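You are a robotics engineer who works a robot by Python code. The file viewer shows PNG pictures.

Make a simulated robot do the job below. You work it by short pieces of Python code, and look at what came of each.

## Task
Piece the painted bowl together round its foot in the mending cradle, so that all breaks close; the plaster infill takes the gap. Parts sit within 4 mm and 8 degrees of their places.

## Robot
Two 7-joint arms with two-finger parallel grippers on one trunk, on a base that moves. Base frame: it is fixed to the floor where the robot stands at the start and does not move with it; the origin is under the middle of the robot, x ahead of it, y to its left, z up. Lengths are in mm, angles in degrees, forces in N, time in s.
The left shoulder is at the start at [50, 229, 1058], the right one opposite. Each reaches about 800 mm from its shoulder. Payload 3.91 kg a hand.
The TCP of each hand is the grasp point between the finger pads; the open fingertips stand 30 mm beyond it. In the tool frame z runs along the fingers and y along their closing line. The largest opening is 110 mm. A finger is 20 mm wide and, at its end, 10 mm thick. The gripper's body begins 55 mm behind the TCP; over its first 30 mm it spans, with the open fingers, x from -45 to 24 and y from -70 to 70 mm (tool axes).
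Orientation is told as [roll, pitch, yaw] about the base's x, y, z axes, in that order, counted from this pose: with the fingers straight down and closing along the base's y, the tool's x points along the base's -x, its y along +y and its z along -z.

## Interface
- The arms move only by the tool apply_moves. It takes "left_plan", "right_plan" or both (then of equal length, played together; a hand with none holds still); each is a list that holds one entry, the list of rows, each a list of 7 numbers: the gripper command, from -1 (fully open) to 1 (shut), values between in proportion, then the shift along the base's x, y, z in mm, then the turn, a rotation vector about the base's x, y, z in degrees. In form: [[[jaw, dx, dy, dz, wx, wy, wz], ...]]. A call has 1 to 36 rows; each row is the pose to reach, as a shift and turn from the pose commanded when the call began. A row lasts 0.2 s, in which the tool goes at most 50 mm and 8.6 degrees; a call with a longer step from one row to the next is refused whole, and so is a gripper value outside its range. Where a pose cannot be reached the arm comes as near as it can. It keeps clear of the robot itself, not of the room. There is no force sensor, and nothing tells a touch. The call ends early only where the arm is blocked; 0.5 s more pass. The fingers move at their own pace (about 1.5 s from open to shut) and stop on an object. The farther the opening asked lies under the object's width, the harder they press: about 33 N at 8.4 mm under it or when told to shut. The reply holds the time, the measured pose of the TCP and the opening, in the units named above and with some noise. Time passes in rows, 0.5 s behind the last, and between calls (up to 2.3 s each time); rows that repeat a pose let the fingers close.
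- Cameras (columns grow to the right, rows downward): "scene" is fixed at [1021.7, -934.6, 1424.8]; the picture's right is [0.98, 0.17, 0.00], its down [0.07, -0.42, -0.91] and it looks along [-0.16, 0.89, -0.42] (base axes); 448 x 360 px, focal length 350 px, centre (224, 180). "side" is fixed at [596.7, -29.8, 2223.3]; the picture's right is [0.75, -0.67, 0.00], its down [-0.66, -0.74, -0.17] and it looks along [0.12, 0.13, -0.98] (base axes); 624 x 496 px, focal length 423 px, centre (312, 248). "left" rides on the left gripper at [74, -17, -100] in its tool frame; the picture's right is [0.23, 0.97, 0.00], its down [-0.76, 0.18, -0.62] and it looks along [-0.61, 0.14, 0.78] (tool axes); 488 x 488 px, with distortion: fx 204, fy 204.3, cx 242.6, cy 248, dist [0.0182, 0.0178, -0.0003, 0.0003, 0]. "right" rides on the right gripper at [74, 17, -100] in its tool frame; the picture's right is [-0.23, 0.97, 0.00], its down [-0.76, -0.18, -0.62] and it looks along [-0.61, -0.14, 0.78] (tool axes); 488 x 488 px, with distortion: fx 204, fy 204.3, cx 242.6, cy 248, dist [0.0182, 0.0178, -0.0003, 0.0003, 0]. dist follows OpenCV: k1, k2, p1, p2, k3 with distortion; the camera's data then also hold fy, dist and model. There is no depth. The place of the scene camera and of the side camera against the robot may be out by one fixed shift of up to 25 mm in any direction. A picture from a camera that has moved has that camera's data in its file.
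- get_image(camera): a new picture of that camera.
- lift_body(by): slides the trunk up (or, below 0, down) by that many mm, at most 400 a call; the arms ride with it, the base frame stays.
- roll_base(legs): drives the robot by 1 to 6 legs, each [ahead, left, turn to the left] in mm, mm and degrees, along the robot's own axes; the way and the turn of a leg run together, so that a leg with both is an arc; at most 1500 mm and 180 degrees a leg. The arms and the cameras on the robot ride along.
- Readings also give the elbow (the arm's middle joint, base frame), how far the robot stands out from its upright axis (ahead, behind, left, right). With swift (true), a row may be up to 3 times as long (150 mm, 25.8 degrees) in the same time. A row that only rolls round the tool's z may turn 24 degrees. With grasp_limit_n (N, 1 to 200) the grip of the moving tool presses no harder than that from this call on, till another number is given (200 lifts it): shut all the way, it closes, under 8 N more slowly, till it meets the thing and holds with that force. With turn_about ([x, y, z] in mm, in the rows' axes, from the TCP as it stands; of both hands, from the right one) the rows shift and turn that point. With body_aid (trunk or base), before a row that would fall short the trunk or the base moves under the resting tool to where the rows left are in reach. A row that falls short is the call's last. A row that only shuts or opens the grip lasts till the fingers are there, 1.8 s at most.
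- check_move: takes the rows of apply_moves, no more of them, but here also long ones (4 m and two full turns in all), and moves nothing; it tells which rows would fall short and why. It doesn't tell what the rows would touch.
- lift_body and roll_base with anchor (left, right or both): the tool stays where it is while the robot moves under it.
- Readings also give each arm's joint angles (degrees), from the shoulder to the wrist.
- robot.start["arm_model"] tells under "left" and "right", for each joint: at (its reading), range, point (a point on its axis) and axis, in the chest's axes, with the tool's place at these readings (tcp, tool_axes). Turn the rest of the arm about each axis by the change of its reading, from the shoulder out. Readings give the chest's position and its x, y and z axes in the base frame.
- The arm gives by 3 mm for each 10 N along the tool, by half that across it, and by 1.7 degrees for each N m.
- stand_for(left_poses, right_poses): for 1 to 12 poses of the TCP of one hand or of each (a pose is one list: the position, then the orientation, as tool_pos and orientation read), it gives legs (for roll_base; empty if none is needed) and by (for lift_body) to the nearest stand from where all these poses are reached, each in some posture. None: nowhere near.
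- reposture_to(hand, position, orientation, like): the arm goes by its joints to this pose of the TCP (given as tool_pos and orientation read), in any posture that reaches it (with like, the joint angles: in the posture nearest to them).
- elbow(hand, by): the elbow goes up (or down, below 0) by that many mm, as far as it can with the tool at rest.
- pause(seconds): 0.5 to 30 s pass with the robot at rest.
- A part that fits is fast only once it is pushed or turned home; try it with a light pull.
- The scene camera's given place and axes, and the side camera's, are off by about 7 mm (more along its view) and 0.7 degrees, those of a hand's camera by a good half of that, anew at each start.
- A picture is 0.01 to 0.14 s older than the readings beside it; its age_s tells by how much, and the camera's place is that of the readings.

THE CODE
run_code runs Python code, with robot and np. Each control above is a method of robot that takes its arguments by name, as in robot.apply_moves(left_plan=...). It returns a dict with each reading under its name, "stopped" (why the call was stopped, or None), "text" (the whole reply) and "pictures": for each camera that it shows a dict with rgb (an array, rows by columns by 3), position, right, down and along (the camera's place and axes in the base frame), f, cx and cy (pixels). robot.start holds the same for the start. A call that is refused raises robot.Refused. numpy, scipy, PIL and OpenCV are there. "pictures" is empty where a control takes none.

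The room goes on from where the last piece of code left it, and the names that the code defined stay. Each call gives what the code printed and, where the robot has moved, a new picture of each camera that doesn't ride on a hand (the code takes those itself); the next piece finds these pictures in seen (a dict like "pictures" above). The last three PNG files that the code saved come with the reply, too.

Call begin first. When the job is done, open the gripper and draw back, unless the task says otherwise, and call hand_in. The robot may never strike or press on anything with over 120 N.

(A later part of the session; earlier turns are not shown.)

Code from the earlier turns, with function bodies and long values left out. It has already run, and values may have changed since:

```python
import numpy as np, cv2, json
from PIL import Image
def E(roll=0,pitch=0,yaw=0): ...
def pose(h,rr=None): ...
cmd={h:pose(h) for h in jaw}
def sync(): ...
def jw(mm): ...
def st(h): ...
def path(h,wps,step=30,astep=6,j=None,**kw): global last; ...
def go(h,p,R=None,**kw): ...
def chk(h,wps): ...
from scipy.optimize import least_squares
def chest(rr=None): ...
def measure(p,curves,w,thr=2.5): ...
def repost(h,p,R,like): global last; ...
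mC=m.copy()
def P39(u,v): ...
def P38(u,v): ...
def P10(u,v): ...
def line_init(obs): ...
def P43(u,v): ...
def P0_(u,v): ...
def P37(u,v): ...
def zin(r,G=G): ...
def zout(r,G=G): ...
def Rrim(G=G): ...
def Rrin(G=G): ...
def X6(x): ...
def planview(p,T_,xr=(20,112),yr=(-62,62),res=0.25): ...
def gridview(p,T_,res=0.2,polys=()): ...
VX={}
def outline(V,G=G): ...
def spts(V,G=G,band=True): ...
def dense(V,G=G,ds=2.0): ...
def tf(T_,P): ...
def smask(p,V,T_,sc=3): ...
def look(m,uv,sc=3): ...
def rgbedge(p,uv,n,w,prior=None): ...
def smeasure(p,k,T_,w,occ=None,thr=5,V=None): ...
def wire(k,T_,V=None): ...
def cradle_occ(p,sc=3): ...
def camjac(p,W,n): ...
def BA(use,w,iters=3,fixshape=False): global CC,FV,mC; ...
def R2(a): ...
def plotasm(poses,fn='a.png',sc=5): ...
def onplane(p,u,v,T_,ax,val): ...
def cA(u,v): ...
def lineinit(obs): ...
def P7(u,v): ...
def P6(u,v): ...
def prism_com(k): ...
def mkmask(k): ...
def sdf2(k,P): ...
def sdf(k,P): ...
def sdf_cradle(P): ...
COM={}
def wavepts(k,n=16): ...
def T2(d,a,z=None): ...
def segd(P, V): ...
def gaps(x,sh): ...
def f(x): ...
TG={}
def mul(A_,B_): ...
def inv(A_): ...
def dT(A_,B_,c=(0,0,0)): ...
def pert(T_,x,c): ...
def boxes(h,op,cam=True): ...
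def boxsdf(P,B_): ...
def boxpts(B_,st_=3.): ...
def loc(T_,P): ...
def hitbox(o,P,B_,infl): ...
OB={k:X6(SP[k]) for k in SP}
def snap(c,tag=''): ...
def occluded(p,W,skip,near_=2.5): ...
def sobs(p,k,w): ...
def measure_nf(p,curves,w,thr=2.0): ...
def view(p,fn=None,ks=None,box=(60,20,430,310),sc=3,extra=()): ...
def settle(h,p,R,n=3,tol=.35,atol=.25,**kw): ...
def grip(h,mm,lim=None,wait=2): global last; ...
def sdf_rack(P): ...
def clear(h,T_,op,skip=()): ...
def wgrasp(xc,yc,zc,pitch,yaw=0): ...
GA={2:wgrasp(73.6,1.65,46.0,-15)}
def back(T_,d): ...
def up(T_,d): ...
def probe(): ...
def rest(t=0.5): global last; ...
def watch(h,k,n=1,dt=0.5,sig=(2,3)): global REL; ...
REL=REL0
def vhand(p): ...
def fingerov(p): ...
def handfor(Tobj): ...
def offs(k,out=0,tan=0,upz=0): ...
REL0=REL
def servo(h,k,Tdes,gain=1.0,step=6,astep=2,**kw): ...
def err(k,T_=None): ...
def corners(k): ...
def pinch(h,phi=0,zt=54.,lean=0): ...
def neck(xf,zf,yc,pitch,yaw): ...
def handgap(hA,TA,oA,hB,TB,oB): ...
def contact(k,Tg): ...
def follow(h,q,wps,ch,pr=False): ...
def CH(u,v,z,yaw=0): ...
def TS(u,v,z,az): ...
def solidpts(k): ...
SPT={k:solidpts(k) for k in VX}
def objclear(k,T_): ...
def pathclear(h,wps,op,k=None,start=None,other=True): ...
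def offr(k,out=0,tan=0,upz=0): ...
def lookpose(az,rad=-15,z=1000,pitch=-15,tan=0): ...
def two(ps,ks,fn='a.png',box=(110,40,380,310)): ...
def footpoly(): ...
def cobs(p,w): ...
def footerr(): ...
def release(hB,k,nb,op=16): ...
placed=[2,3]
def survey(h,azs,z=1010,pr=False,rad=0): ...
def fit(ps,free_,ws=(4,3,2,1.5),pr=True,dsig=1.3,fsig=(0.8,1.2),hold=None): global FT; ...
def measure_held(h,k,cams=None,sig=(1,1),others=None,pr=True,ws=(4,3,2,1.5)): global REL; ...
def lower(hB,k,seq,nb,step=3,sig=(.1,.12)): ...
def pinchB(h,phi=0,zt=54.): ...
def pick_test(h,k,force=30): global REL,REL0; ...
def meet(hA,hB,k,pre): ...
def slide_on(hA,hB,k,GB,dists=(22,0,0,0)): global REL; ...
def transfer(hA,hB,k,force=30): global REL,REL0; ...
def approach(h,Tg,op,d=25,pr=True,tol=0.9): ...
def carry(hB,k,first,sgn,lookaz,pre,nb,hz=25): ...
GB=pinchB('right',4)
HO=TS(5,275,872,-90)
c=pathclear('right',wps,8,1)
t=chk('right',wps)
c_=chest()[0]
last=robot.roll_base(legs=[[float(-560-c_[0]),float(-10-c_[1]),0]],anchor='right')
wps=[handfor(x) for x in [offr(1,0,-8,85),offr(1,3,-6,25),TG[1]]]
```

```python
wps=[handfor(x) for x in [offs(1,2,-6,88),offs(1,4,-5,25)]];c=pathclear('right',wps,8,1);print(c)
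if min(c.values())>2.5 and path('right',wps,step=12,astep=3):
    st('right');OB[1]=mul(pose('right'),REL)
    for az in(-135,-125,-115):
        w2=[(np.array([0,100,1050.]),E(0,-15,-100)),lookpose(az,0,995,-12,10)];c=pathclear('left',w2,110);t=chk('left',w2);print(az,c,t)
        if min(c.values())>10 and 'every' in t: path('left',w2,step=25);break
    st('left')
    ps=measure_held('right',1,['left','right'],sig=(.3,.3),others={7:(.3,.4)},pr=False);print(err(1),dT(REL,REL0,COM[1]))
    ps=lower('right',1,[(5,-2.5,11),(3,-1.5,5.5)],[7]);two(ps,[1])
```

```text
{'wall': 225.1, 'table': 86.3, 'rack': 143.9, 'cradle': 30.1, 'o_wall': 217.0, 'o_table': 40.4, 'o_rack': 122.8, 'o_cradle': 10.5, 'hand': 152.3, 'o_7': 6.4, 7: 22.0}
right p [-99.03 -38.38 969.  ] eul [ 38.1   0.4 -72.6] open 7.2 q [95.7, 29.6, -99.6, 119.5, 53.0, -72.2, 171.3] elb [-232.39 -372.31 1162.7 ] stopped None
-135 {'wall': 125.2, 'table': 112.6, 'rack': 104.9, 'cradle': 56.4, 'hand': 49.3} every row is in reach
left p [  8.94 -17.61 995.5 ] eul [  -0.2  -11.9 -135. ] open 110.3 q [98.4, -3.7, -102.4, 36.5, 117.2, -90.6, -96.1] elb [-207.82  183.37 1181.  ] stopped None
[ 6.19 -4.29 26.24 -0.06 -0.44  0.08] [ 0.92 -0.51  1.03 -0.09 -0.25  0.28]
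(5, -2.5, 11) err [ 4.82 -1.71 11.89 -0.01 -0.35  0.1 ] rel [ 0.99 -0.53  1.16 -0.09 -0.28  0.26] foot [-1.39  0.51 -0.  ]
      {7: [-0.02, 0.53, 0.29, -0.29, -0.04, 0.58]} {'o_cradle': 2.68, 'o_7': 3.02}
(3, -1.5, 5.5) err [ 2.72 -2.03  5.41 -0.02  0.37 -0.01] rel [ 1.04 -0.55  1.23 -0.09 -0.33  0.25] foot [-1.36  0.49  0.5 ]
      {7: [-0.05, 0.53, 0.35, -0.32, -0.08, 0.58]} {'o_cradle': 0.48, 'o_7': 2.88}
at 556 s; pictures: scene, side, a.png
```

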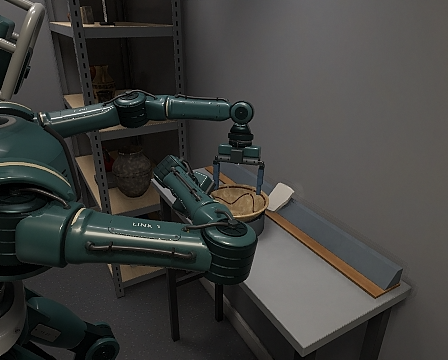

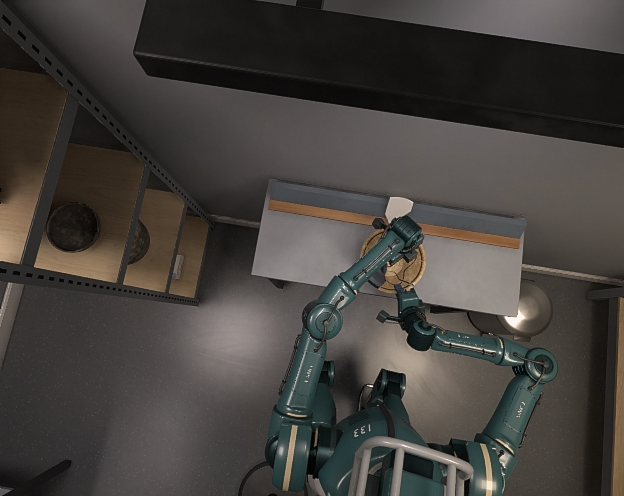

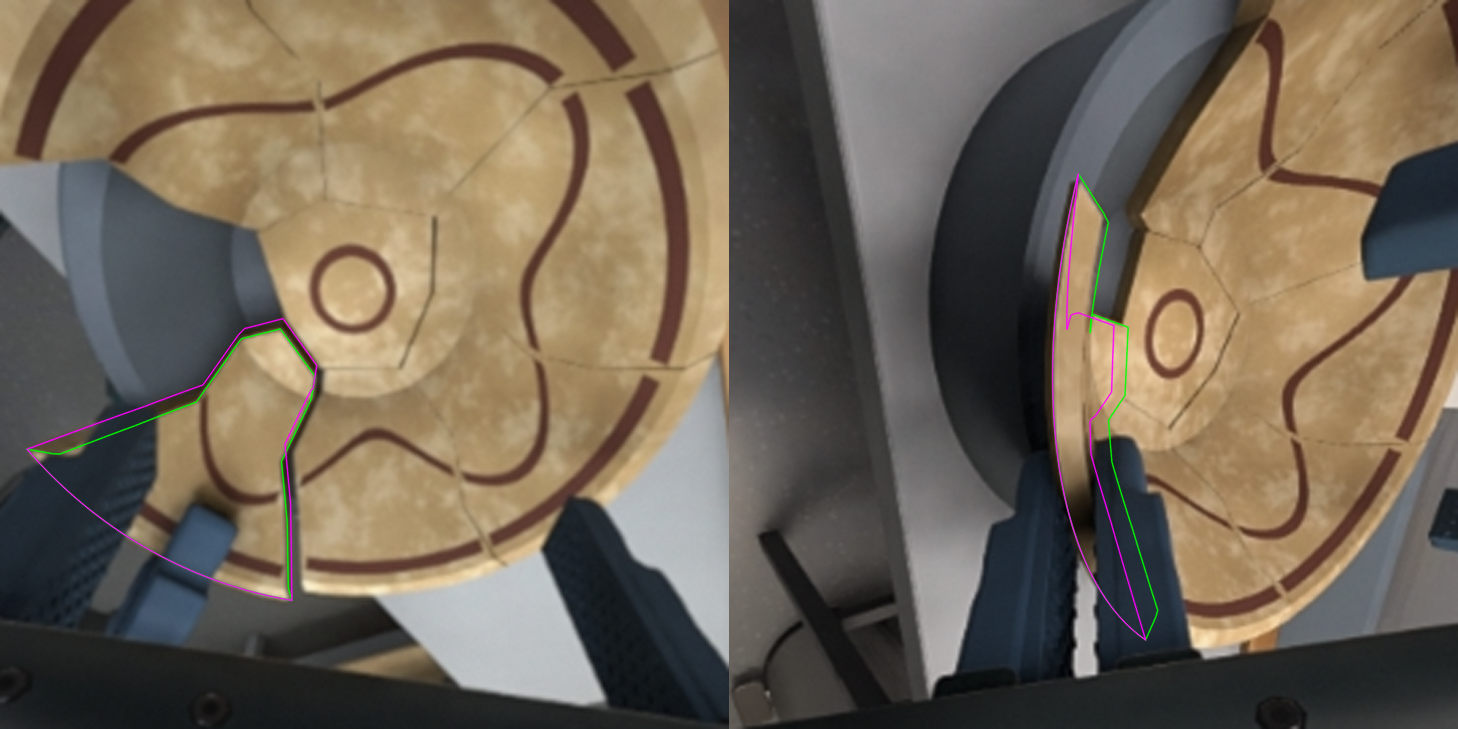

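```python
def lower(hB,k,seq,nb,step=3,sig=(.1,.12),fn=offs):
    hA='left' if hB=='right' else 'right'
    for o_ in seq:
        servo(hB,k,fn(k,*o_),step=step);ps=measure_held(hB,k,[hA,hB],others={j:(.5,.5) for j in nb},pr=False,sig=sig,ws=(4,2.5,1.5))
        print(o_,'err',err(k),'rel',dT(REL,REL0,COM[k]),'foot',footerr());print('     ',{j:np.round(err(j),2).tolist() for j in nb},{a:round(float(b),2) for a,b in objclear(k,OB[k]).items() if b<8})
    return ps
ps=lower('right',1,[(1.2,0.3,2.6)],[7,3,2,5,6],step=1.5,fn=offr)
for it in range(3):
    ps=lower('right',1,[(0.0,1.1,0.9)],[7,3,2,5,6],step=1,fn=offr);e=err(1)
    if 0.6<e[1]<1.6 and e[2]<1.5 and e[0]<0.4: break
two(ps,[]);st('right')
```

```text
(1.2, 0.3, 2.6) err [ 0.97 -0.09  2.51 -0.2  -0.13  0.13] rel [ 1.07 -0.57  1.28 -0.12 -0.38  0.26] foot [-1.14  0.28  0.49]
      {7: [0.04, 0.63, 0.31, -0.28, -0.16, 0.55], 3: [-0.46, 0.26, -0.04, -0.02, 0.16, 0.65], 2: [-0.53, 0.25, 0.0, -0.11, 0.51, 0.44], 5: [-0.44, -0.09, 0.1, 0.07, 0.52, -0.03], 6: [-0.19, -0.25, 0.26, -0.18, 0.04, -0.35]} {'o_cradle': 0.46, 'o_7': 1.14}
(0.0, 1.1, 0.9) err [ 0.47  0.33  1.92 -0.21  0.01  0.9 ] rel [ 1.12 -0.58  1.29 -0.1  -0.42  0.28] foot [-0.58  0.13  0.75]
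      {7: [-0.08, 0.64, 0.21, -0.31, -0.16, 0.61], 3: [-0.38, 0.26, -0.07, 0.08, -0.08, 0.64], 2: [-0.55, 0.25, 0.01, -0.06, 0.53, 0.43], 5: [-0.36, 0.11, 0.21, 0.09, 0.24, 0.26], 6: [-0.21, -0.21, 0.32, -0.3, 0.06, -0.33]} {'o_cradle': 0.39, 'o_7': 0.7}
(0.0, 1.1, 0.9) err [0.11 0.8  1.3  0.13 0.26 1.01] rel [ 1.16 -0.59  1.31 -0.1  -0.47  0.31] foot [ 0.08 -0.14  1.08]
      {7: [-0.2, 0.58, 0.12, -0.25, -0.21, 0.58], 3: [-0.27, 0.6, 0.19, 0.12, -0.45, 0.72], 2: [-0.39, 0.33, 0.23, -0.16, 0.15, 0.73], 5: [-0.24, 0.25, 0.3, 0.0, 0.06, 0.33], 6: [-0.3, -0.18, 0.15, -0.3, 0.33, -0.29]} {'o_cradle': 0.28, 'o_7': -0.1}
right p [-92.32 -42.35 942.9 ] eul [ 39.    0.  -71.6] open 7.2 q [73.8, 31.0, -82.4, 118.4, 41.2, -80.7, 159.0] elb [-244.5 -374.9 1064.8] stopped None
at 560 s; pictures: scene, side, a.png
```

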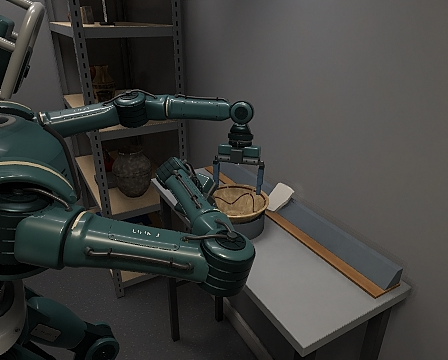

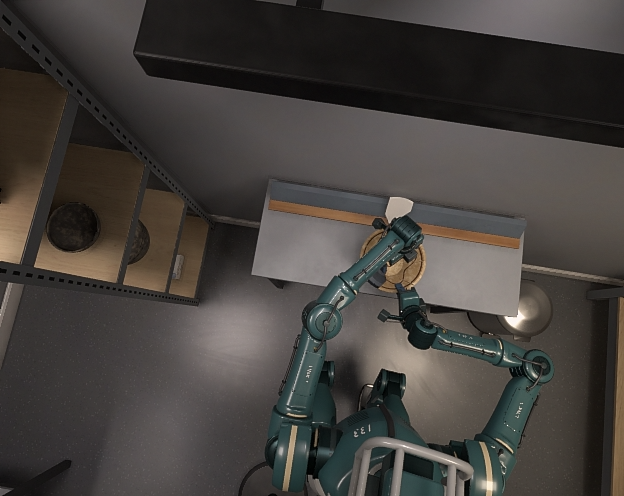

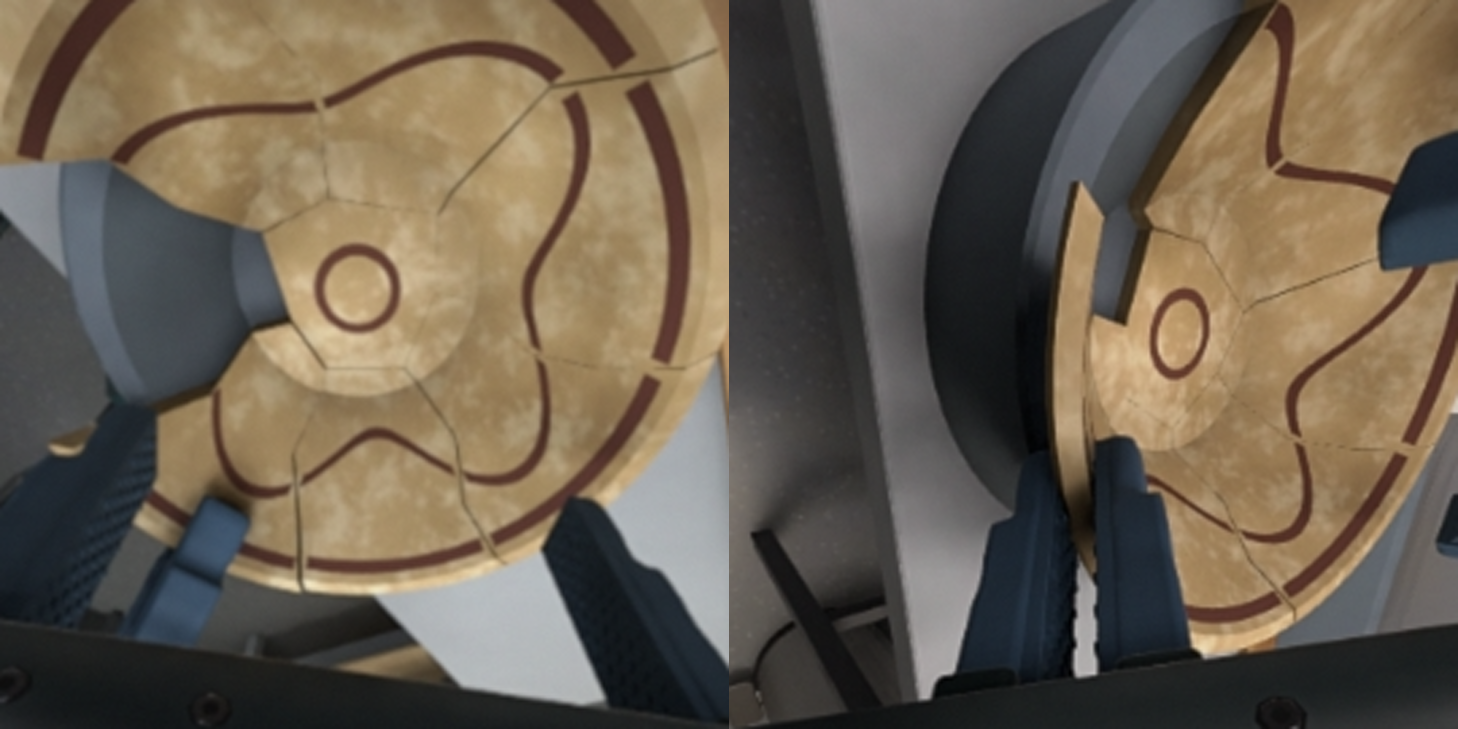

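```python
ps=release('right',1,[7,6]);placed.append(1)
w=[(np.array([-130,-120,1080.]),E(25,0,-45)),(np.array([-130,-250,1090.]),E(10,-10,0))];print(pathclear('right',w,16),chk('right',w));path('right',w)
go('left',(-20,60,1080),E(0,-10,-70));go('left',(-130,230,1090),E(0,-10,0))
c_=chest()[0];last=robot.roll_base(legs=[[float(-440-c_[0]),float(-30-c_[1]),0]]);sync();print(chest()[0],last['stopped']);st('right');st('left')
grip('right',110);go('right',(0,-100,1050),E(0,-8,60))
ps=survey('right',[100,141,175,60])
Image.fromarray(np.vstack([np.hstack([view(p,None,[],(90,10,400,300),2.3) for p in ps[i:i+2]]) for i in(0,2)])).save('b.png')
```

```text
open 16.1
1 [-0.44  0.6   0.09 -0.15 -1.03  1.43]
7 [-0.17  0.56  0.1  -0.28 -0.02  0.55]
6 [-0.34 -0.2   0.14 -0.17  0.39 -0.23]
foot [ 0.11 -0.16  1.08]
{'wall': 319.8, 'table': 114.5, 'rack': 212.6, 'cradle': 58.3, 'hand': 81.0} every row is in reach
[-439.83  -29.85 1139.7 ] None
right p [  -8.02 -272.28 1089.5 ] eul [10.  -9.9  0.1] open 16.1 q [88.2, 59.1, -61.8, 111.5, 97.3, -101.1, 52.9] elb [-210.88 -516.01 1146.9 ] stopped None
left p [ -10.18  209.01 1090.2 ] eul [ -0.  -10.    0.1] open 110.3 q [138.2, 50.9, -123.4, 112.2, 110.8, -79.8, 52.2] elb [-246.05  431.3  1285.  ] stopped None
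2 [-0.21  0.2   0.25 -0.23  0.33  0.83] toe [-0.41 -0.48  0.46] rim [-0.07  0.75  0.07]
3 [-0.14  0.95  0.19 -0.09  0.39  0.97] toe [-0.35  0.2   0.47] rim [-0.06  1.32  0.05]
5 [-0.2   0.22  0.27 -0.1   0.24  0.27] toe [-0.35 -0.03  0.44] rim [-0.04  0.38  0.19]
6 [-0.22 -0.27  0.05 -0.23  0.44 -0.17] toe [-0.49 -0.3   0.32] rim [ 0.05 -0.21 -0.14]
7 [-0.09  0.9  -0.15 -0.05  0.58  0.82] toe [-0.43  0.34  0.23] rim [ 0.16  1.28 -0.39]
1 [-0.34  0.73 -0.29 -0.24  0.71  1.3 ] toe [-0.85 -0.4   0.23] rim [ 0.06  1.19 -0.47]
foot [ 0.34 -0.25  0.84]
at 590 s; pictures: scene, side, b.png
```

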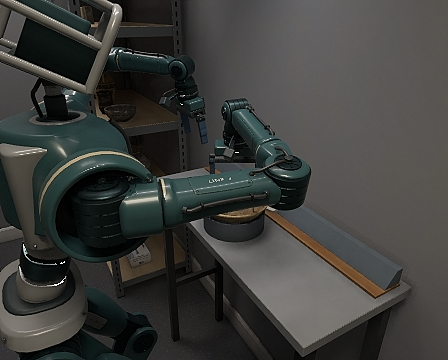

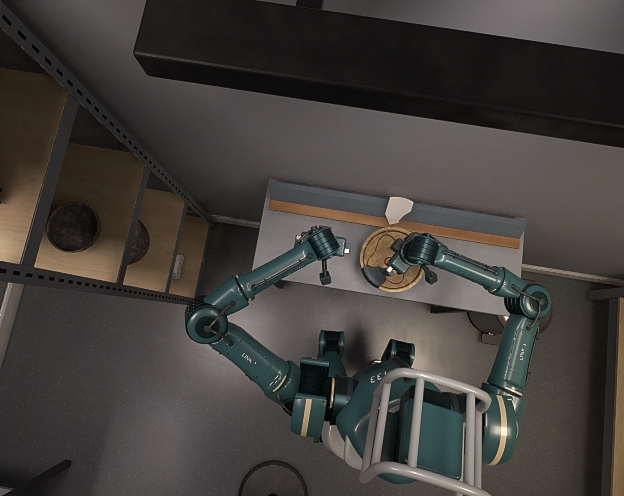

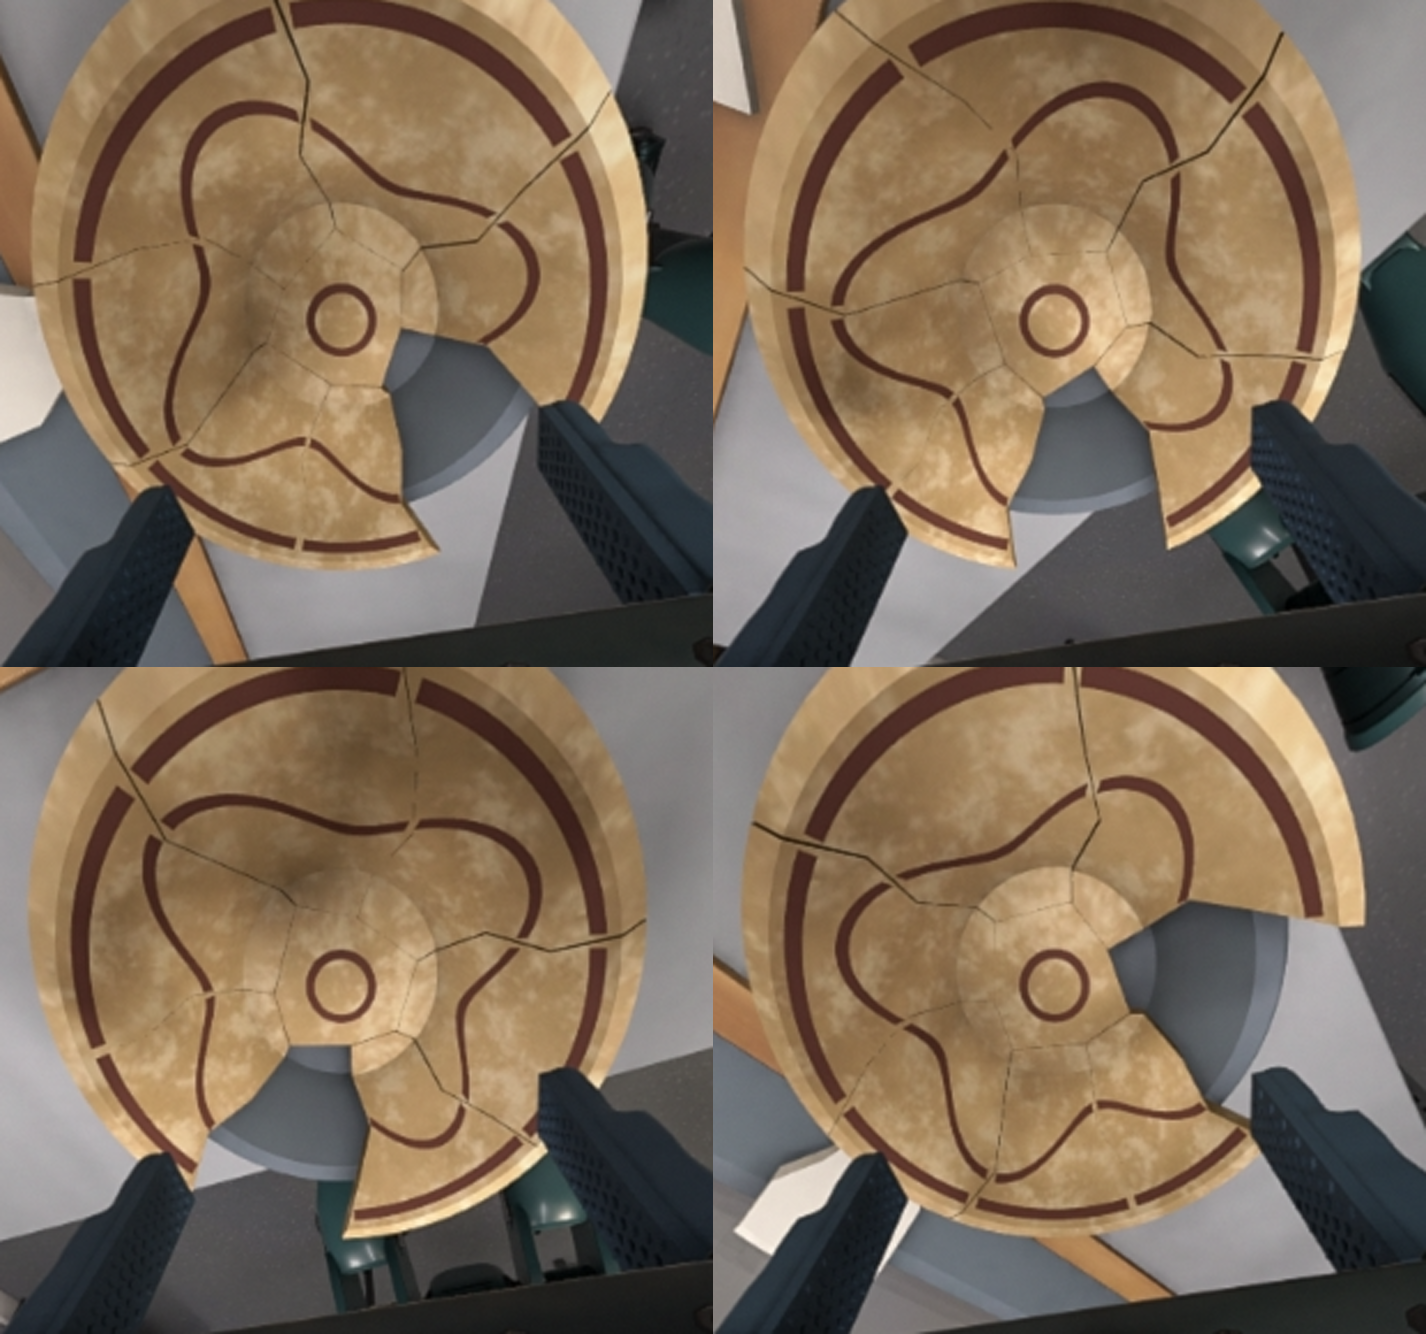

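```python
def sidegaps(T_):
    a,b=dense(VX[4],ds=2);P=tf(T_,(a+b)/2);out=[]
    for j,m_ in((6,a[:,1]<-14),(1,a[:,1]>14)):
        m_=m_&(np.hypot(a[:,0],a[:,1])<102);out.append(sdf2(j,loc(OB[j],P[m_])))
    fp=footpoly()[:,:2].astype(np.float32);out.append(np.array([-cv2.pointPolygonTest(fp,(float(x),float(y)),True) for x,y in tf(T_,np.c_[VX[4][[0,9]],[4,4]])[:,:2]]))
    return out
def f(x):
    g_=np.concatenate(sidegaps(pert(TG[4],[x[0],x[1],0,0,0,x[2]],COM[4])));return np.r_[np.exp(-g_),x[0]*5]
o=least_squares(f,[0,.2,.3],diff_step=.3,x_scale=1);best=min(((np.sum(f([0,y,a])**2),y,a) for y in np.arange(-1,1.5,.1) for a in np.arange(-1,2,.2)));print(best)
T4=pert(TG[4],[0,best[1],0,0,0,best[2]],COM[4])
for g_ in sidegaps(T4):print(np.round(g_,1))
k=4;GA[4]=neck(84,46,-3.7,-34,-0.5);GB=pinchB('left',-2);HO=TS(5,-280,874,90);Tg=mul(OB[4],GA[4]);print(contact(4,GA[4]),clear('right',Tg,88),handgap('right',GA[4],88,'left',GB,26))
w1=[(np.array([20,-30,1060.]),E(0,-25,10)),back(Tg,110),back(Tg,50)];c=pathclear('right',w1+[Tg],88);t=chk('right',w1+[Tg]);print(c,t)
```

```text
(np.float64(24.25821470342165), np.float64(0.19999999999999973), np.float64(0.7999999999999996))
[0.1 0.1 0.1 0.1 0.7 0.7 0.9 0.8 0.8 0.9 0.9 0.9 0.9 1.  1.1 1.1 1.1 1.1 1.1 1.2 1.2 1.3 1.2 1.2 0.8 0.8 0.8 0.8 0.9 0.9 1.  1.  0.9 1.1 1.  1.1 1.1]
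[1.7 1.5 1.5 1.5 1.5 1.4 1.4 1.3 1.3 1.2 1.2 1.2 1.1 1.1 0.9 0.9 0.9 0.9 0.8 0.7 0.7 0.7 0.4 0.3 0.3 0.3 0.3 0.3 0.3 0.3 0.3 0.3 0.3 0.2 0.1 0.1 0.1 0.1 0.1
 0.1 0.1 0.1]
[0.9 0.4]
[(np.float64(37.8), 'x', [-9.5, 9.9], 'z', [16.4, 29.2]), (np.float64(-37.9), 'x', [-10.0, 6.1], 'z', [13.9, 25.8])] {'wall': 43.4, 'table': 42.4, 'rack': 1.6, 'cradle': 42.6, 2: 18.9, 3: 19.0, 4: 6.0, 5: 18.5} 32.831237891105474
{'wall': 43.4, 'table': 42.4, 'rack': 1.6, 'cradle': 42.6, 'hand': 96.5, 2: 18.9, 5: 18.5, 4: 6.0, 3: 19.0} every row is in reach
at 590 s; pictures: scene, side
```

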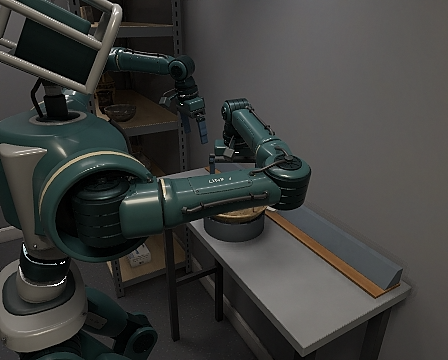

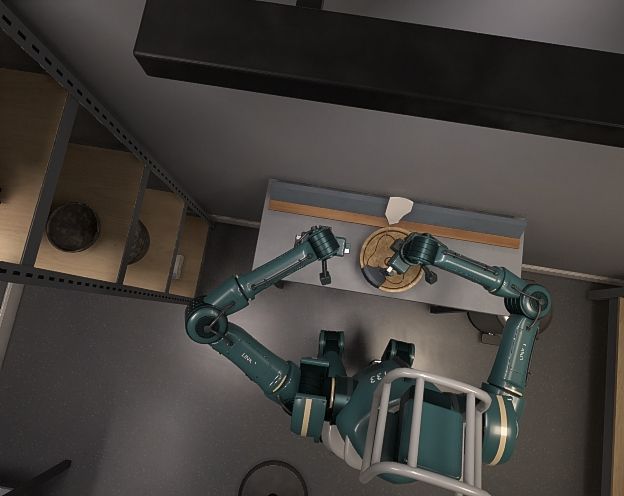

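```python
path('right',w1,j=jw(88),step=20);p=approach('right',Tg,88);view(p,'b.png',[4],extra=fingerov(p));st('right')
```

```text
hand err 25 [-0.67  0.9   0.71  0.15  0.05 -0.18]
hand err 6 [ 1.34 -1.37 -1.32 -0.21 -0.2   0.07]
hand err 0 [ 0.44  0.11  0.46 -0.26 -0.24  0.03]
right p [162.6  -13.26 923.7 ] eul [ -0.  -34.3  -0.4] open 87.4 q [83.0, 8.0, -91.0, 74.2, 51.2, -74.2, 73.0] elb [ -79.31 -282.2  1103.3 ] stopped None
at 598 s; pictures: scene, side, b.png
```

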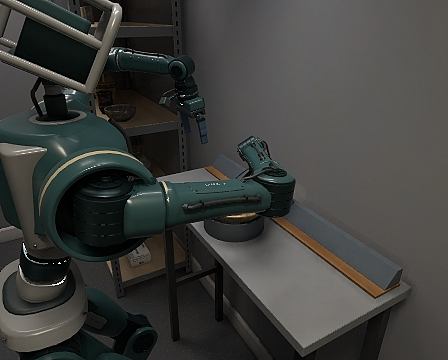

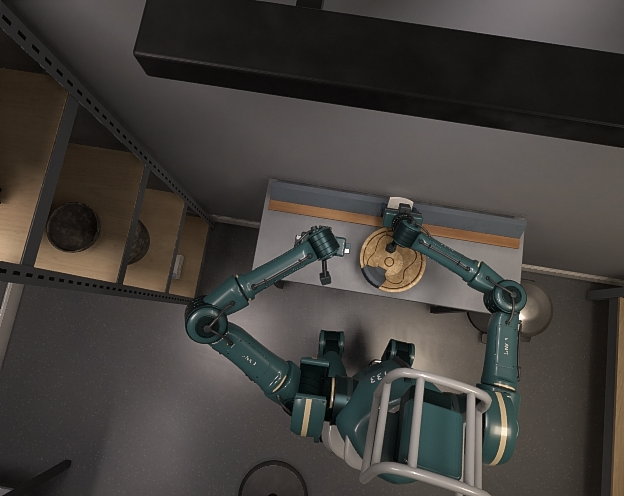

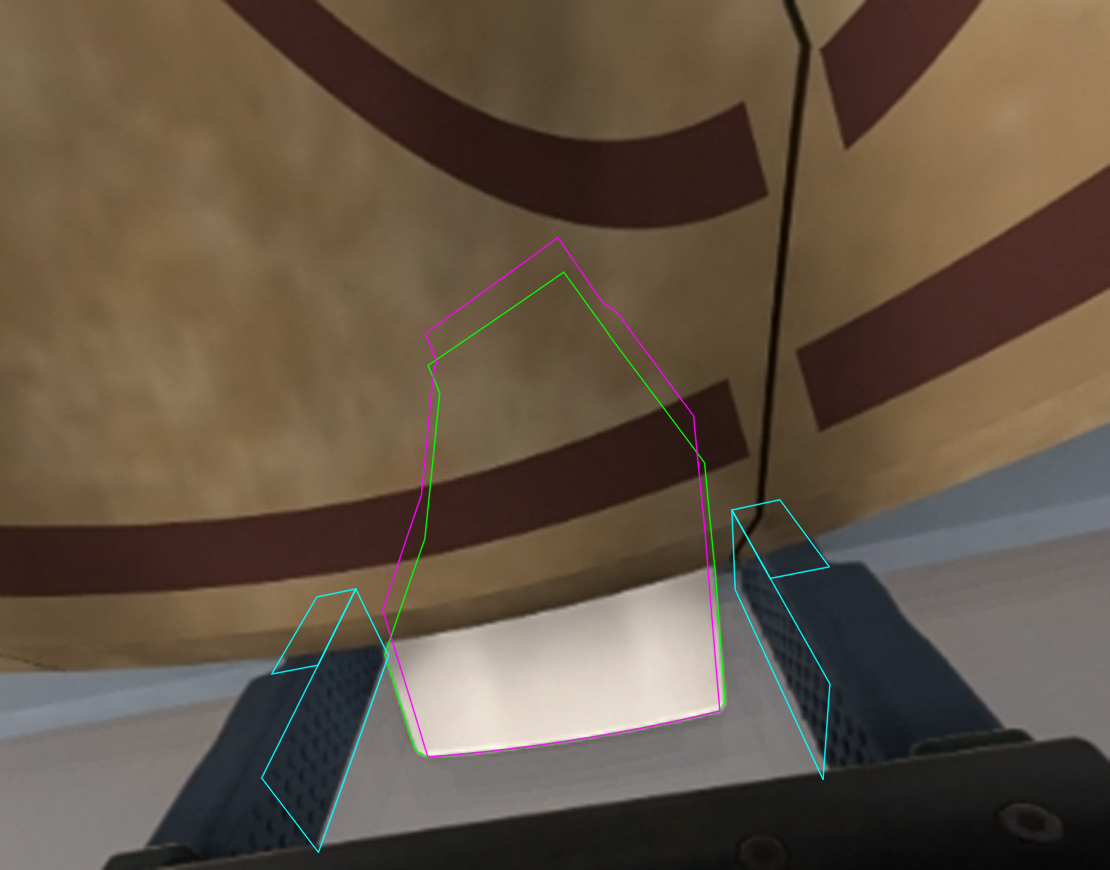

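```python
saveOB={j:OB[j] for j in placed}
pick_test('right',4)
OB.update(saveOB)
wps=[handfor(x) for x in (TS(97,-10,882,0),TS(92,-200,880,0),TS(30,-255,876,25),HO)]
print(pathclear('right',wps,76,4),chk('right',wps))
```

```text
closed on 74.3
closed open 74.3 in-hand [ 0.19  0.57 -0.17  0.12  0.2   0.06] vs rack [ 0.58  0.77 -0.17 -0.27  0.43  0.04]
lifted open 74.3 in-hand [ 0.    0.54 -0.15  0.17  0.17  0.12] vs rack [-1.51  2.09  4.94 -0.28  0.32  0.07]
shaken open 74.3 in-hand [-0.2   0.54 -0.13  0.2   0.11  0.17] vs rack [-4.08  0.77  7.87 -0.16  0.25  0.05]
{'wall': 47.9, 'table': 56.8, 'rack': 14.8, 'cradle': 44.5, 2: 17.2, 'o_wall': 29.7, 'o_table': 22.6, 'o_rack': 13.1, 'o_cradle': 26.1, 'hand': 122.6, 3: 21.9} every row is in reach
at 602 s; pictures: scene, side, a.png
```

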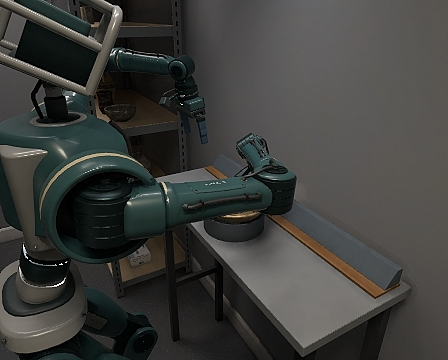

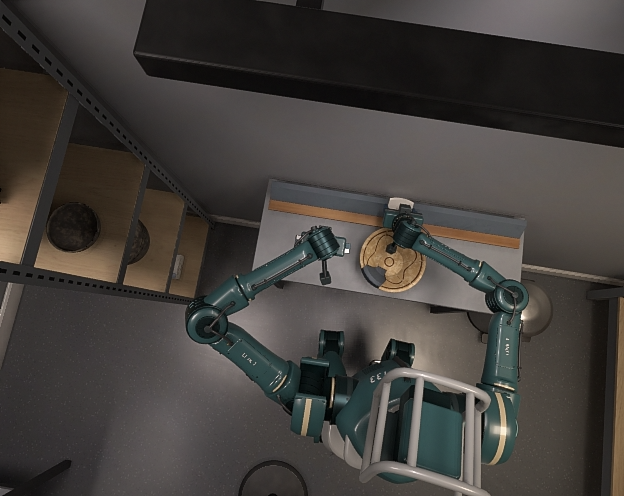

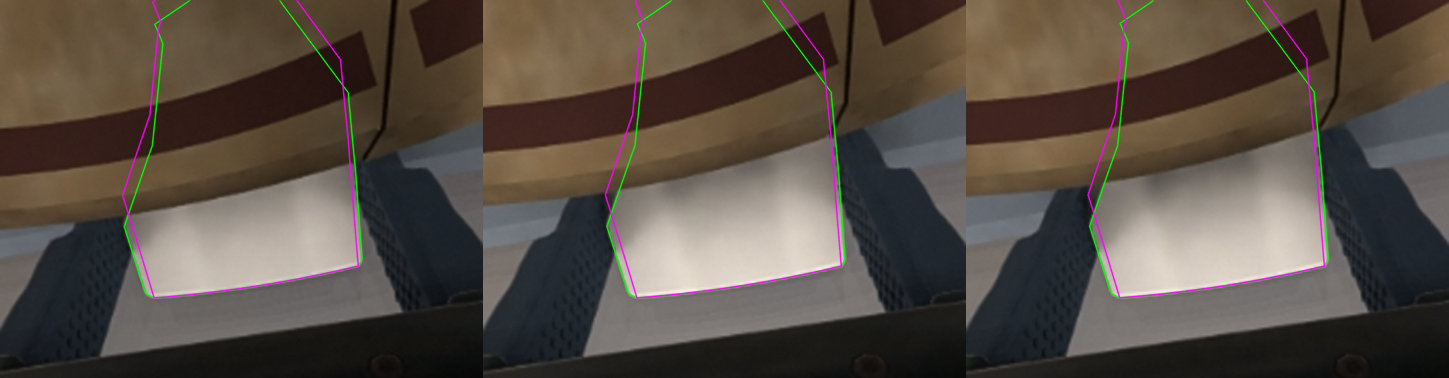

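```python
wps=[handfor(x) for x in (TS(97,-10,890,0),TS(94,-120,890,0),TS(90,-200,882,0),TS(30,-255,876,25),HO)]
print(pathclear('right',wps,76,4))
path('right',wps,step=10,astep=3);ps=measure_held('right',4,pr=False,sig=(.7,1));print(last['right_opening'],dT(REL,REL0,COM[4]));st('right');view(ps[0],'c.png',[4],sc=2)
if last['right_opening']>70:
    ps=meet('right','left',4,[(np.array([0,20,1070.]),E(-30,0,0))])
    if ps is not None and abs(dT(vhand(ps[1]),mul(OB[4],GB))[1])<1.3:
        view(ps[1],'b.png',[4],sc=2);ps=transfer('right','left',4)
```

```text
{'wall': 47.8, 'table': 56.7, 'rack': 14.6, 'cradle': 44.4, 2: 18.5, 'o_wall': 29.5, 'o_table': 22.5, 'o_rack': 12.9, 'o_cradle': 26.1, 'hand': 121.7, 3: 21.9}
74.3 [-1.33  0.61  0.24  0.25  0.38  0.58]
right p [  10.13 -219.6   938.2 ] eul [  0.  -34.3  89.5] open 74.3 q [81.3, 61.3, -87.0, 104.5, 111.6, -63.9, -53.1] elb [-223.64 -517.8  1115.7 ] stopped None
{'wall': 173.3, 'table': 102.5, 'rack': 98.3, 'cradle': 46.3, 'hand': 43.6, 4: 17.2, 7: 24.2} every row is in reach
rel [-1.26  0.59  0.12  0.24  0.08  0.6 ]
22 B err [ 0.21 -0.68 -0.03  0.06 -0.2   0.2 ] A open 74.3
0 B err [-0.43  0.42  0.42 -0.25  0.07  0.07] A open 74.3
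left p [   8.75 -176.47  950.7 ] eul [-37.1   0.1  -1.5] open 26.2 q [102.2, 4.2, -112.5, 83.4, 123.6, -36.3, 60.9] elb [ -85.95  208.74 1197.4 ] stopped None
B closed on 6.6 6.6 A 74.3
B 6.6
 fit {'r1': (37, 0.18), 'r2': (41, 0.15), 'r3': (8, 0.58), 'r4': (102, 0.15), 'r5': (35, 0.16), 'r6': (22, 0.24), 'r7': (11, 0.18), 'l4': (51, 0.26), 'l7': (12, 0.45)}
  obj 4 moved [-1.32 -0.12  0.39 -0.29 -0.44 -0.28] sd [0.29 0.24 0.24 0.19 0.2  0.21]
  obj 8 moved [0. 0. 0. 0. 0. 0.] sd [0.1  0.1  0.03 0.05 0.05 0.1 ]
  ds right [-0.63 -0.99 -0.88 -0.18 -0.05 -0.08]
  ds left [-0.58 -0.54  0.15  0.09 -0.07 -0.1 ]
  ds right [-0.53 -0.7  -1.47 -0.1  -0.07 -0.02]
B 6.6 grasp err [-0.64  0.4  -0.14  0.94  0.18  0.12]
at 632 s; pictures: scene, side, c.png, b.png, a.png
```

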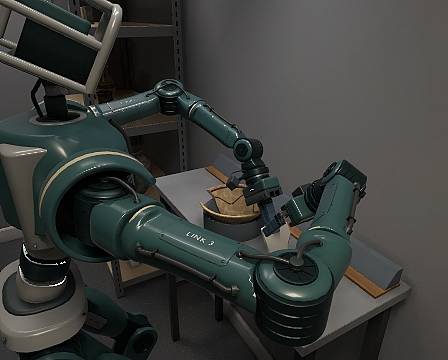

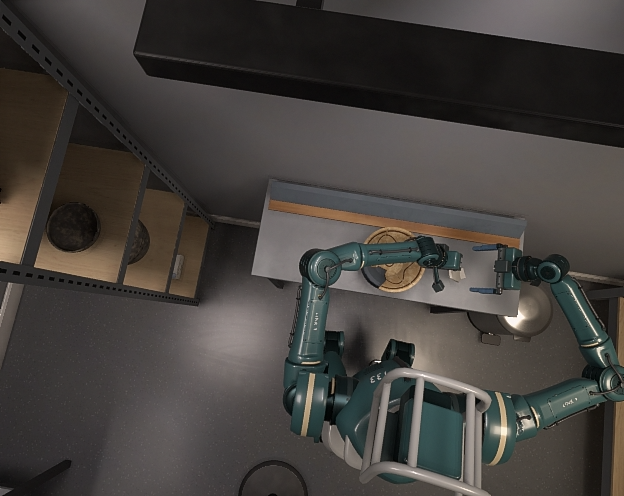

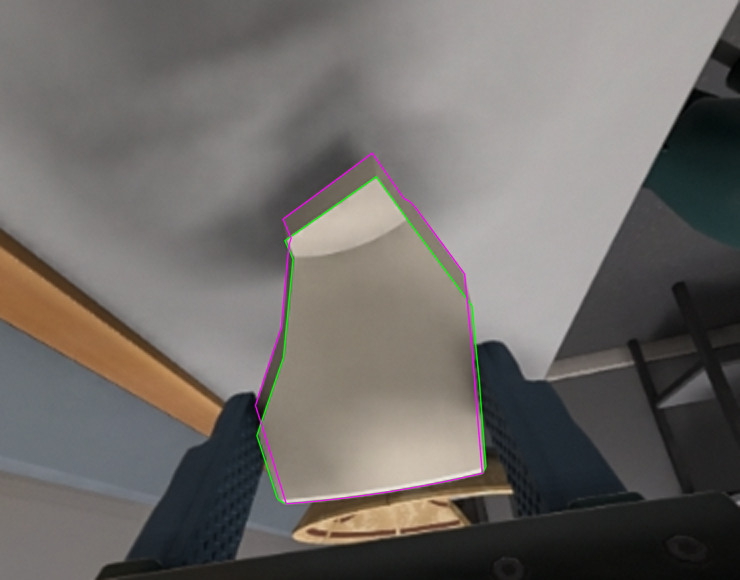

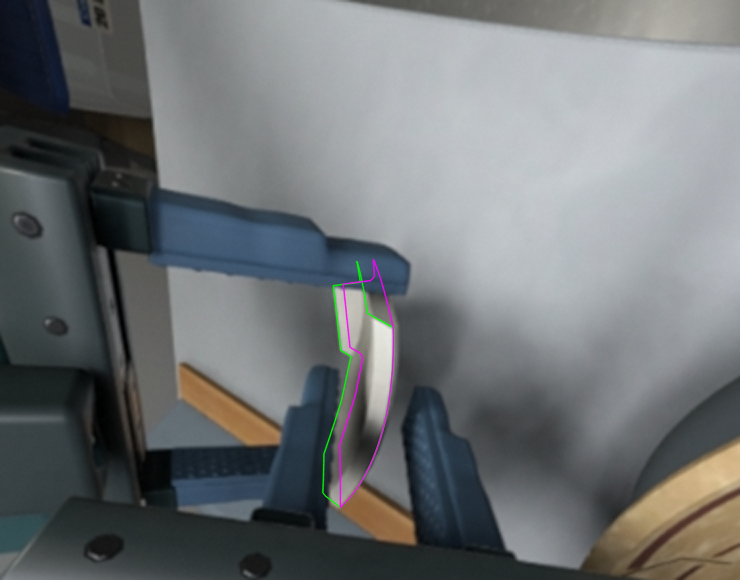

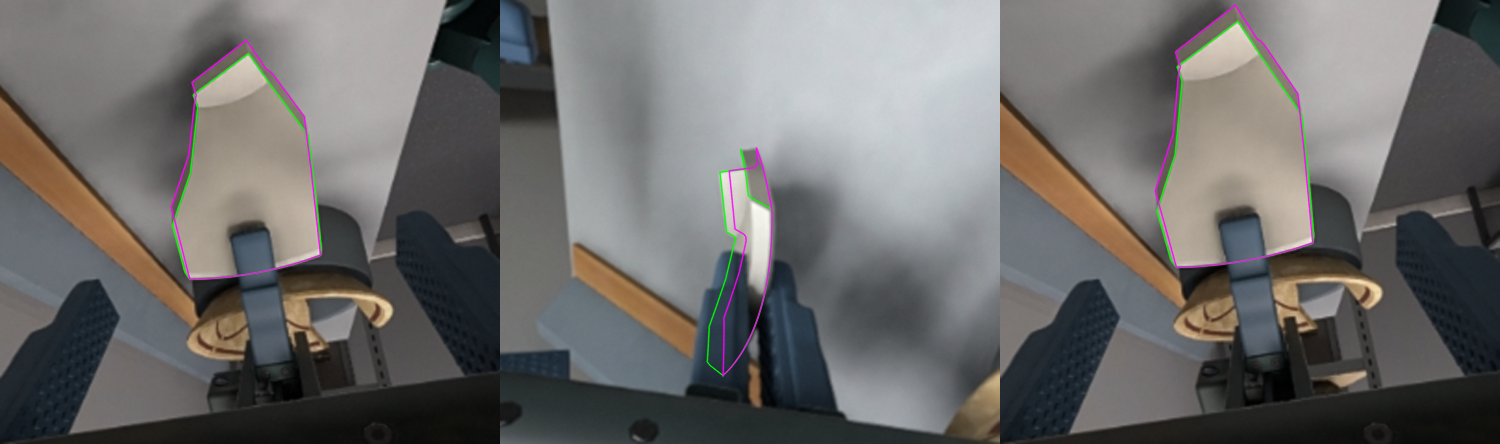

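```python
def pose4(k,d=0,lat=0,h=0,tilt=0): return pert(T4,[d,lat,h,0,-tilt,0],[48.3,0,0])
def engage(T_,pr=True):
    a,b=dense(VX[4],ds=1.0);r=np.hypot(a[:,0],a[:,1]);out={}
    for j,m_ in((6,a[:,1]<-14),(1,a[:,1]>14)):
        m_=m_&(r<102.5);L=loc(OB[j],tf(T_,b[m_]));La=loc(OB[j],tf(T_,a[m_]));rr=np.hypot(L[:,0],L[:,1]);vg=L[:,2]-zin(rr);lat=np.minimum(sdf2(j,L),sdf2(j,La));latb=sdf2(j,L)
        eng=vg<0;tight=latb<2.5;x=a[m_,0]
        out[j]='eng x<%.0f minlat %.1f'%(x[eng].max(),latb[eng].min()) if eng.any() else 'free'
        if (tight&~eng).any(): i=np.argmin(np.where(tight&~eng,vg,99));out[j]+=' | next x=%.0f vgap %.1f lat %.1f'%(x[i],vg[i],latb[i])
    W=tf(T_,SPT[4]);fp=footpoly()[:,:2].astype(np.float32);m_=W[:,2]<mC[2]+.5
    out['foot']=round(min([-cv2.pointPolygonTest(fp,(float(x),float(y)),True) for x,y in W[m_,:2]]+[99]),1);out['cradle']=round(float(sdf_cradle(W).min()),1)
    return out
seq=[(8,0,34,7),(9,-1,24,7),(9,-1,19.5,7),(9,-1,15,7),(9,.3,14.5,7),(7,.3,12,4.5),(6,.3,10,2.5),(3.5,0,6,1),(1.5,0,3,0),(0.3,0,1,0)]
for o_ in seq: print(o_,engage(pose4(4,*o_)))
for ch in (CH(-530,40,1140),CH(-520,-40,1140),CH(-500,-80,1140),CH(-540,100,1140)):
    a=follow('right',np.array([99,69,-79,114,104,-89,47.]),[lookpose(90,-10,990,-15),lookpose(135,-10,990,-15)],ch)
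    b=follow('left',np.array([99,69,-79,114,104,-89,47.]),[handfor(TS(-10,-20,955,100)),handfor(pose4(4,8,0,85,7)),handfor(pose4(4,9,0,15,7)),handfor(T4),back(handfor(T4),60)],ch)
    print(ch[0],a,b)
```

```text
(8, 0, 34, 7) {6: 'free | next x=67 vgap 20.9 lat 1.8', 1: 'free | next x=52 vgap 17.3 lat 2.3', 'foot': 99, 'cradle': 14.4}
(9, -1, 24, 7) {6: 'free | next x=66 vgap 8.6 lat 2.4', 1: 'free | next x=53 vgap 7.0 lat 2.4', 'foot': 99, 'cradle': 7.3}
(9, -1, 19.5, 7) {6: 'eng x<56 minlat 4.8 | next x=66 vgap 4.0 lat 2.4', 1: 'eng x<47 minlat 7.1 | next x=53 vgap 2.5 lat 2.4', 'foot': 99, 'cradle': 4.6}
(9, -1, 15, 7) {6: 'eng x<67 minlat 0.8 | next x=68 vgap 0.1 lat -0.1', 1: 'eng x<59 minlat 1.6 | next x=60 vgap 0.0 lat 1.8', 'foot': 99, 'cradle': 1.9}
(9, 0.3, 14.5, 7) {6: 'eng x<66 minlat 3.6 | next x=67 vgap 0.3 lat 2.1', 1: 'eng x<64 minlat 0.4 | next x=65 vgap 0.1 lat 0.7', 'foot': 99, 'cradle': 1.8}
(7, 0.3, 12, 4.5) {6: 'eng x<80 minlat 1.3 | next x=81 vgap 0.1 lat 1.4', 1: 'eng x<77 minlat 0.3 | next x=78 vgap 0.2 lat 0.9', 'foot': 99, 'cradle': 1.8}
(6, 0.3, 10, 2.5) {6: 'eng x<84 minlat 1.3 | next x=37 vgap 0.7 lat 1.2', 1: 'eng x<88 minlat 0.3 | next x=26 vgap 1.0 lat 2.2', 'foot': 99, 'cradle': 1.4}
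(3.5, 0, 6, 1) {6: 'eng x<88 minlat 0.2 | next x=89 vgap 1.0 lat 1.2', 1: 'eng x<92 minlat 0.6 | next x=93 vgap 1.0 lat 1.5', 'foot': 3.5, 'cradle': 0.8}
(1.5, 0, 3, 0) {6: 'eng x<91 minlat 0.1 | next x=92 vgap 0.9 lat 1.2', 1: 'eng x<95 minlat 0.6 | next x=96 vgap 0.8 lat 1.5', 'foot': 1.7, 'cradle': 0.3}
(0.3, 0, 1, 0) {6: 'eng x<92 minlat -0.1 | next x=93 vgap 0.1 lat 1.1', 1: 'eng x<96 minlat 0.1 | next x=97 vgap 0.0 lat 1.6', 'foot': 0.6, 'cradle': -0.1}
[-530.   40. 1140.] (20, np.int64(6), 92, array([ 91.19,  15.36, -85.26,  61.13, 103.61, -94.62, -87.99])) (17, np.int64(4), 5, array([ 76.46,  39.7 , -75.75, 126.61,  57.78, -72.96, 136.11]))
[-520.  -40. 1140.] (21, np.int64(6), 92, array([ 91.02,   3.63, -84.44,  53.95, 102.47, -93.62, -83.6 ])) (11, np.int64(4), 5, array([ 77.5 ,  57.72, -76.37, 132.71,  64.99, -64.88, 127.13]))
[-500.  -80. 1140.] (22, np.int64(2), 92, array([ 90.99,  -0.67, -84.35,  54.5 , 102.31, -92.4 , -78.92])) (7, np.int64(4), 5, array([ 77.13,  68.31, -76.13, 137.17,  69.  , -60.99, 121.83]))
[-540.  100. 1140.] (19, np.int64(6), 92, array([ 91.39,  22.2 , -85.74,  61.97, 103.91, -96.02, -93.8 ])) (25, np.int64(4), 5, array([ 76.39,  27.13, -76.17, 118.93,  54.09, -76.56, 139.23]))
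at 632 s; pictures: none, as the robot has not moved
```

```python
go('right',(60,-350,1080),E(0,-15,80))
wps=[handfor(x) for x in (TS(5,-275,960,90),TS(-5,-40,960,100))];c=pathclear('left',wps,8,4);t=chk('left',wps);print(c,t)
if min(c.values())>8 and 'every' in t and path('left',wps,step=15,astep=3):
    c_=chest()[0];last=robot.roll_base(legs=[[float(-535-c_[0]),float(70-c_[1]),0]],anchor='left');sync();print(chest()[0],last['stopped']);st('left');st('right')
    wps=[handfor(pose4(4,8,0,90,7)),handfor(pose4(4,9,-.5,36,7))];c=pathclear('left',wps,8,4);t=chk('left',wps+[handfor(T4),back(handfor(T4),60)]);print(c,t)
    if min(c.values())>2 and 'every' in t and path('left',wps,step=12,astep=3):
        st('left');OB[4]=mul(pose('left'),REL)
        w2=[(np.array([10,-130,1060.]),E(0,-15,100)),lookpose(128,-15,990,-15,-10)];c=pathclear('right',w2,110);t=chk('right',w2);print(c,t)
        if min(c.values())>10 and 'every' in t:
            path('right',w2,step=25);st('right')
            ps=measure_held('left',4,['right','left'],sig=(.3,.4),others={j:(.3,.4) for j in placed});print(dT(OB[4],pose4(4,9,-.5,36,7),COM[4]),dT(REL,REL0,COM[4]));two(ps,[4,1,6])
```

```text
{'wall': 172.4, 'table': 78.7, 'rack': 97.5, 'cradle': 51.6, 'o_wall': 182.6, 'o_table': 32.6, 'o_rack': 70.6, 'o_cradle': 52.8, 'hand': 127.4, 'o_7': 22.9, 'o_3': 22.3} every row is in reach
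[-535.5    67.28 1144.6 ] None
left p [ -15.69   62.57 1037.8 ] eul [-38.2   0.    7.8] open 6.6 q [108.7, 25.7, -109.2, 86.7, 129.3, -47.4, 54.0] elb [-212.82  413.76 1231.4 ] stopped None
right p [ -36.   -252.45 1082.4 ] eul [  0.  -15.2  80.1] open 110.2 q [98.5, 59.0, -80.1, 85.2, 105.3, -97.9, -50.1] elb [-305.71 -417.23 1175.  ] stopped None
{'wall': 210.1, 'table': 101.8, 'rack': 147.0, 'cradle': 45.6, 'o_wall': 207.8, 'o_table': 48.7, 'o_rack': 111.6, 'o_cradle': 14.7, 'hand': 222.0, 'o_1': 9.0, 'o_6': 7.8} every row is in reach
left p [-72.51  59.51 986.8 ] eul [-31.4   0.3  49.2] open 6.6 q [125.9, 14.5, -129.2, 110.3, 86.8, -32.1, 147.0] elb [-233.35  359.15 1310.5 ] stopped None
{'wall': 123.1, 'table': 107.4, 'rack': 99.7, 'cradle': 51.2, 'hand': 67.2, 5: 24.9} every row is in reach
right p [ 22.62 -16.58 990.  ] eul [  0.2 -15.3 128.1] open 110.2 q [89.3, 18.4, -82.4, 59.9, 100.9, -95.2, -85.0] elb [-180.42 -235.53 1145.3 ] stopped None
 fit {'r1': (51, 0.11), 'r2': (67, 0.11), 'r3': (60, 0.15), 'r4': (46, 0.13), 'r5': (58, 0.1), 'r6': (92, 0.07), 'r7': (68, 0.11), 'r8': (56, 0.08), 'l1': (51, 0.37), 'l2': (77, 0.1), 'l3': (39, 0.13), 'l4': (49, 0.3), 'l5': (74, 0.09), 'l6': (24, 0.11), 'l7': (72, 0.14), 'l8': (47, 0.11)}
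  obj 2 moved [ 0.1   0.1   0.01 -0.06 -0.01 -0.07] sd [0.15 0.19 0.15 0.23 0.16 0.15]
  obj 3 moved [ 0.03 -0.17  0.    0.24 -0.05 -0.12] sd [0.15 0.17 0.16 0.2  0.17 0.17]
  obj 5 moved [ 0.21 -0.05  0.11  0.03 -0.1  -0.14] sd [0.18 0.18 0.18 0.29 0.34 0.28]
  obj 6 moved [ 0.12  0.03  0.23  0.04 -0.08  0.04] sd [0.22 0.19 0.19 0.3  0.33 0.31]
  obj 7 moved [ 0.31 -0.03  0.04  0.05  0.27 -0.02] sd [0.14 0.18 0.17 0.25 0.13 0.12]
  obj 1 moved [-0.09  0.1   0.3  -0.47 -0.42 -0.44] sd [0.17 0.18 0.17 0.19 0.2  0.15]
  obj 4 moved [-0.18  1.43  0.83  0.18 -0.19  0.36] sd [0.19 0.2  0.21 0.21 0.15 0.25]
  obj 8 moved [-0.07  0.   -0.01  0.    0.   -0.21] sd [0.16 0.16 0.03 0.05 0.05 0.82]
  ds right [-0.18  0.81  0.34 -0.03 -0.01 -0.09]
  ds left [ 0.55  0.08 -0.13  0.07  0.08 -0.1 ]
[ 1.86  1.07  1.76  0.13 -0.24  0.19] [ 0.01  0.31  0.41 -0.01 -0.07  0.41]
at 650 s; pictures: scene, side, a.png
```

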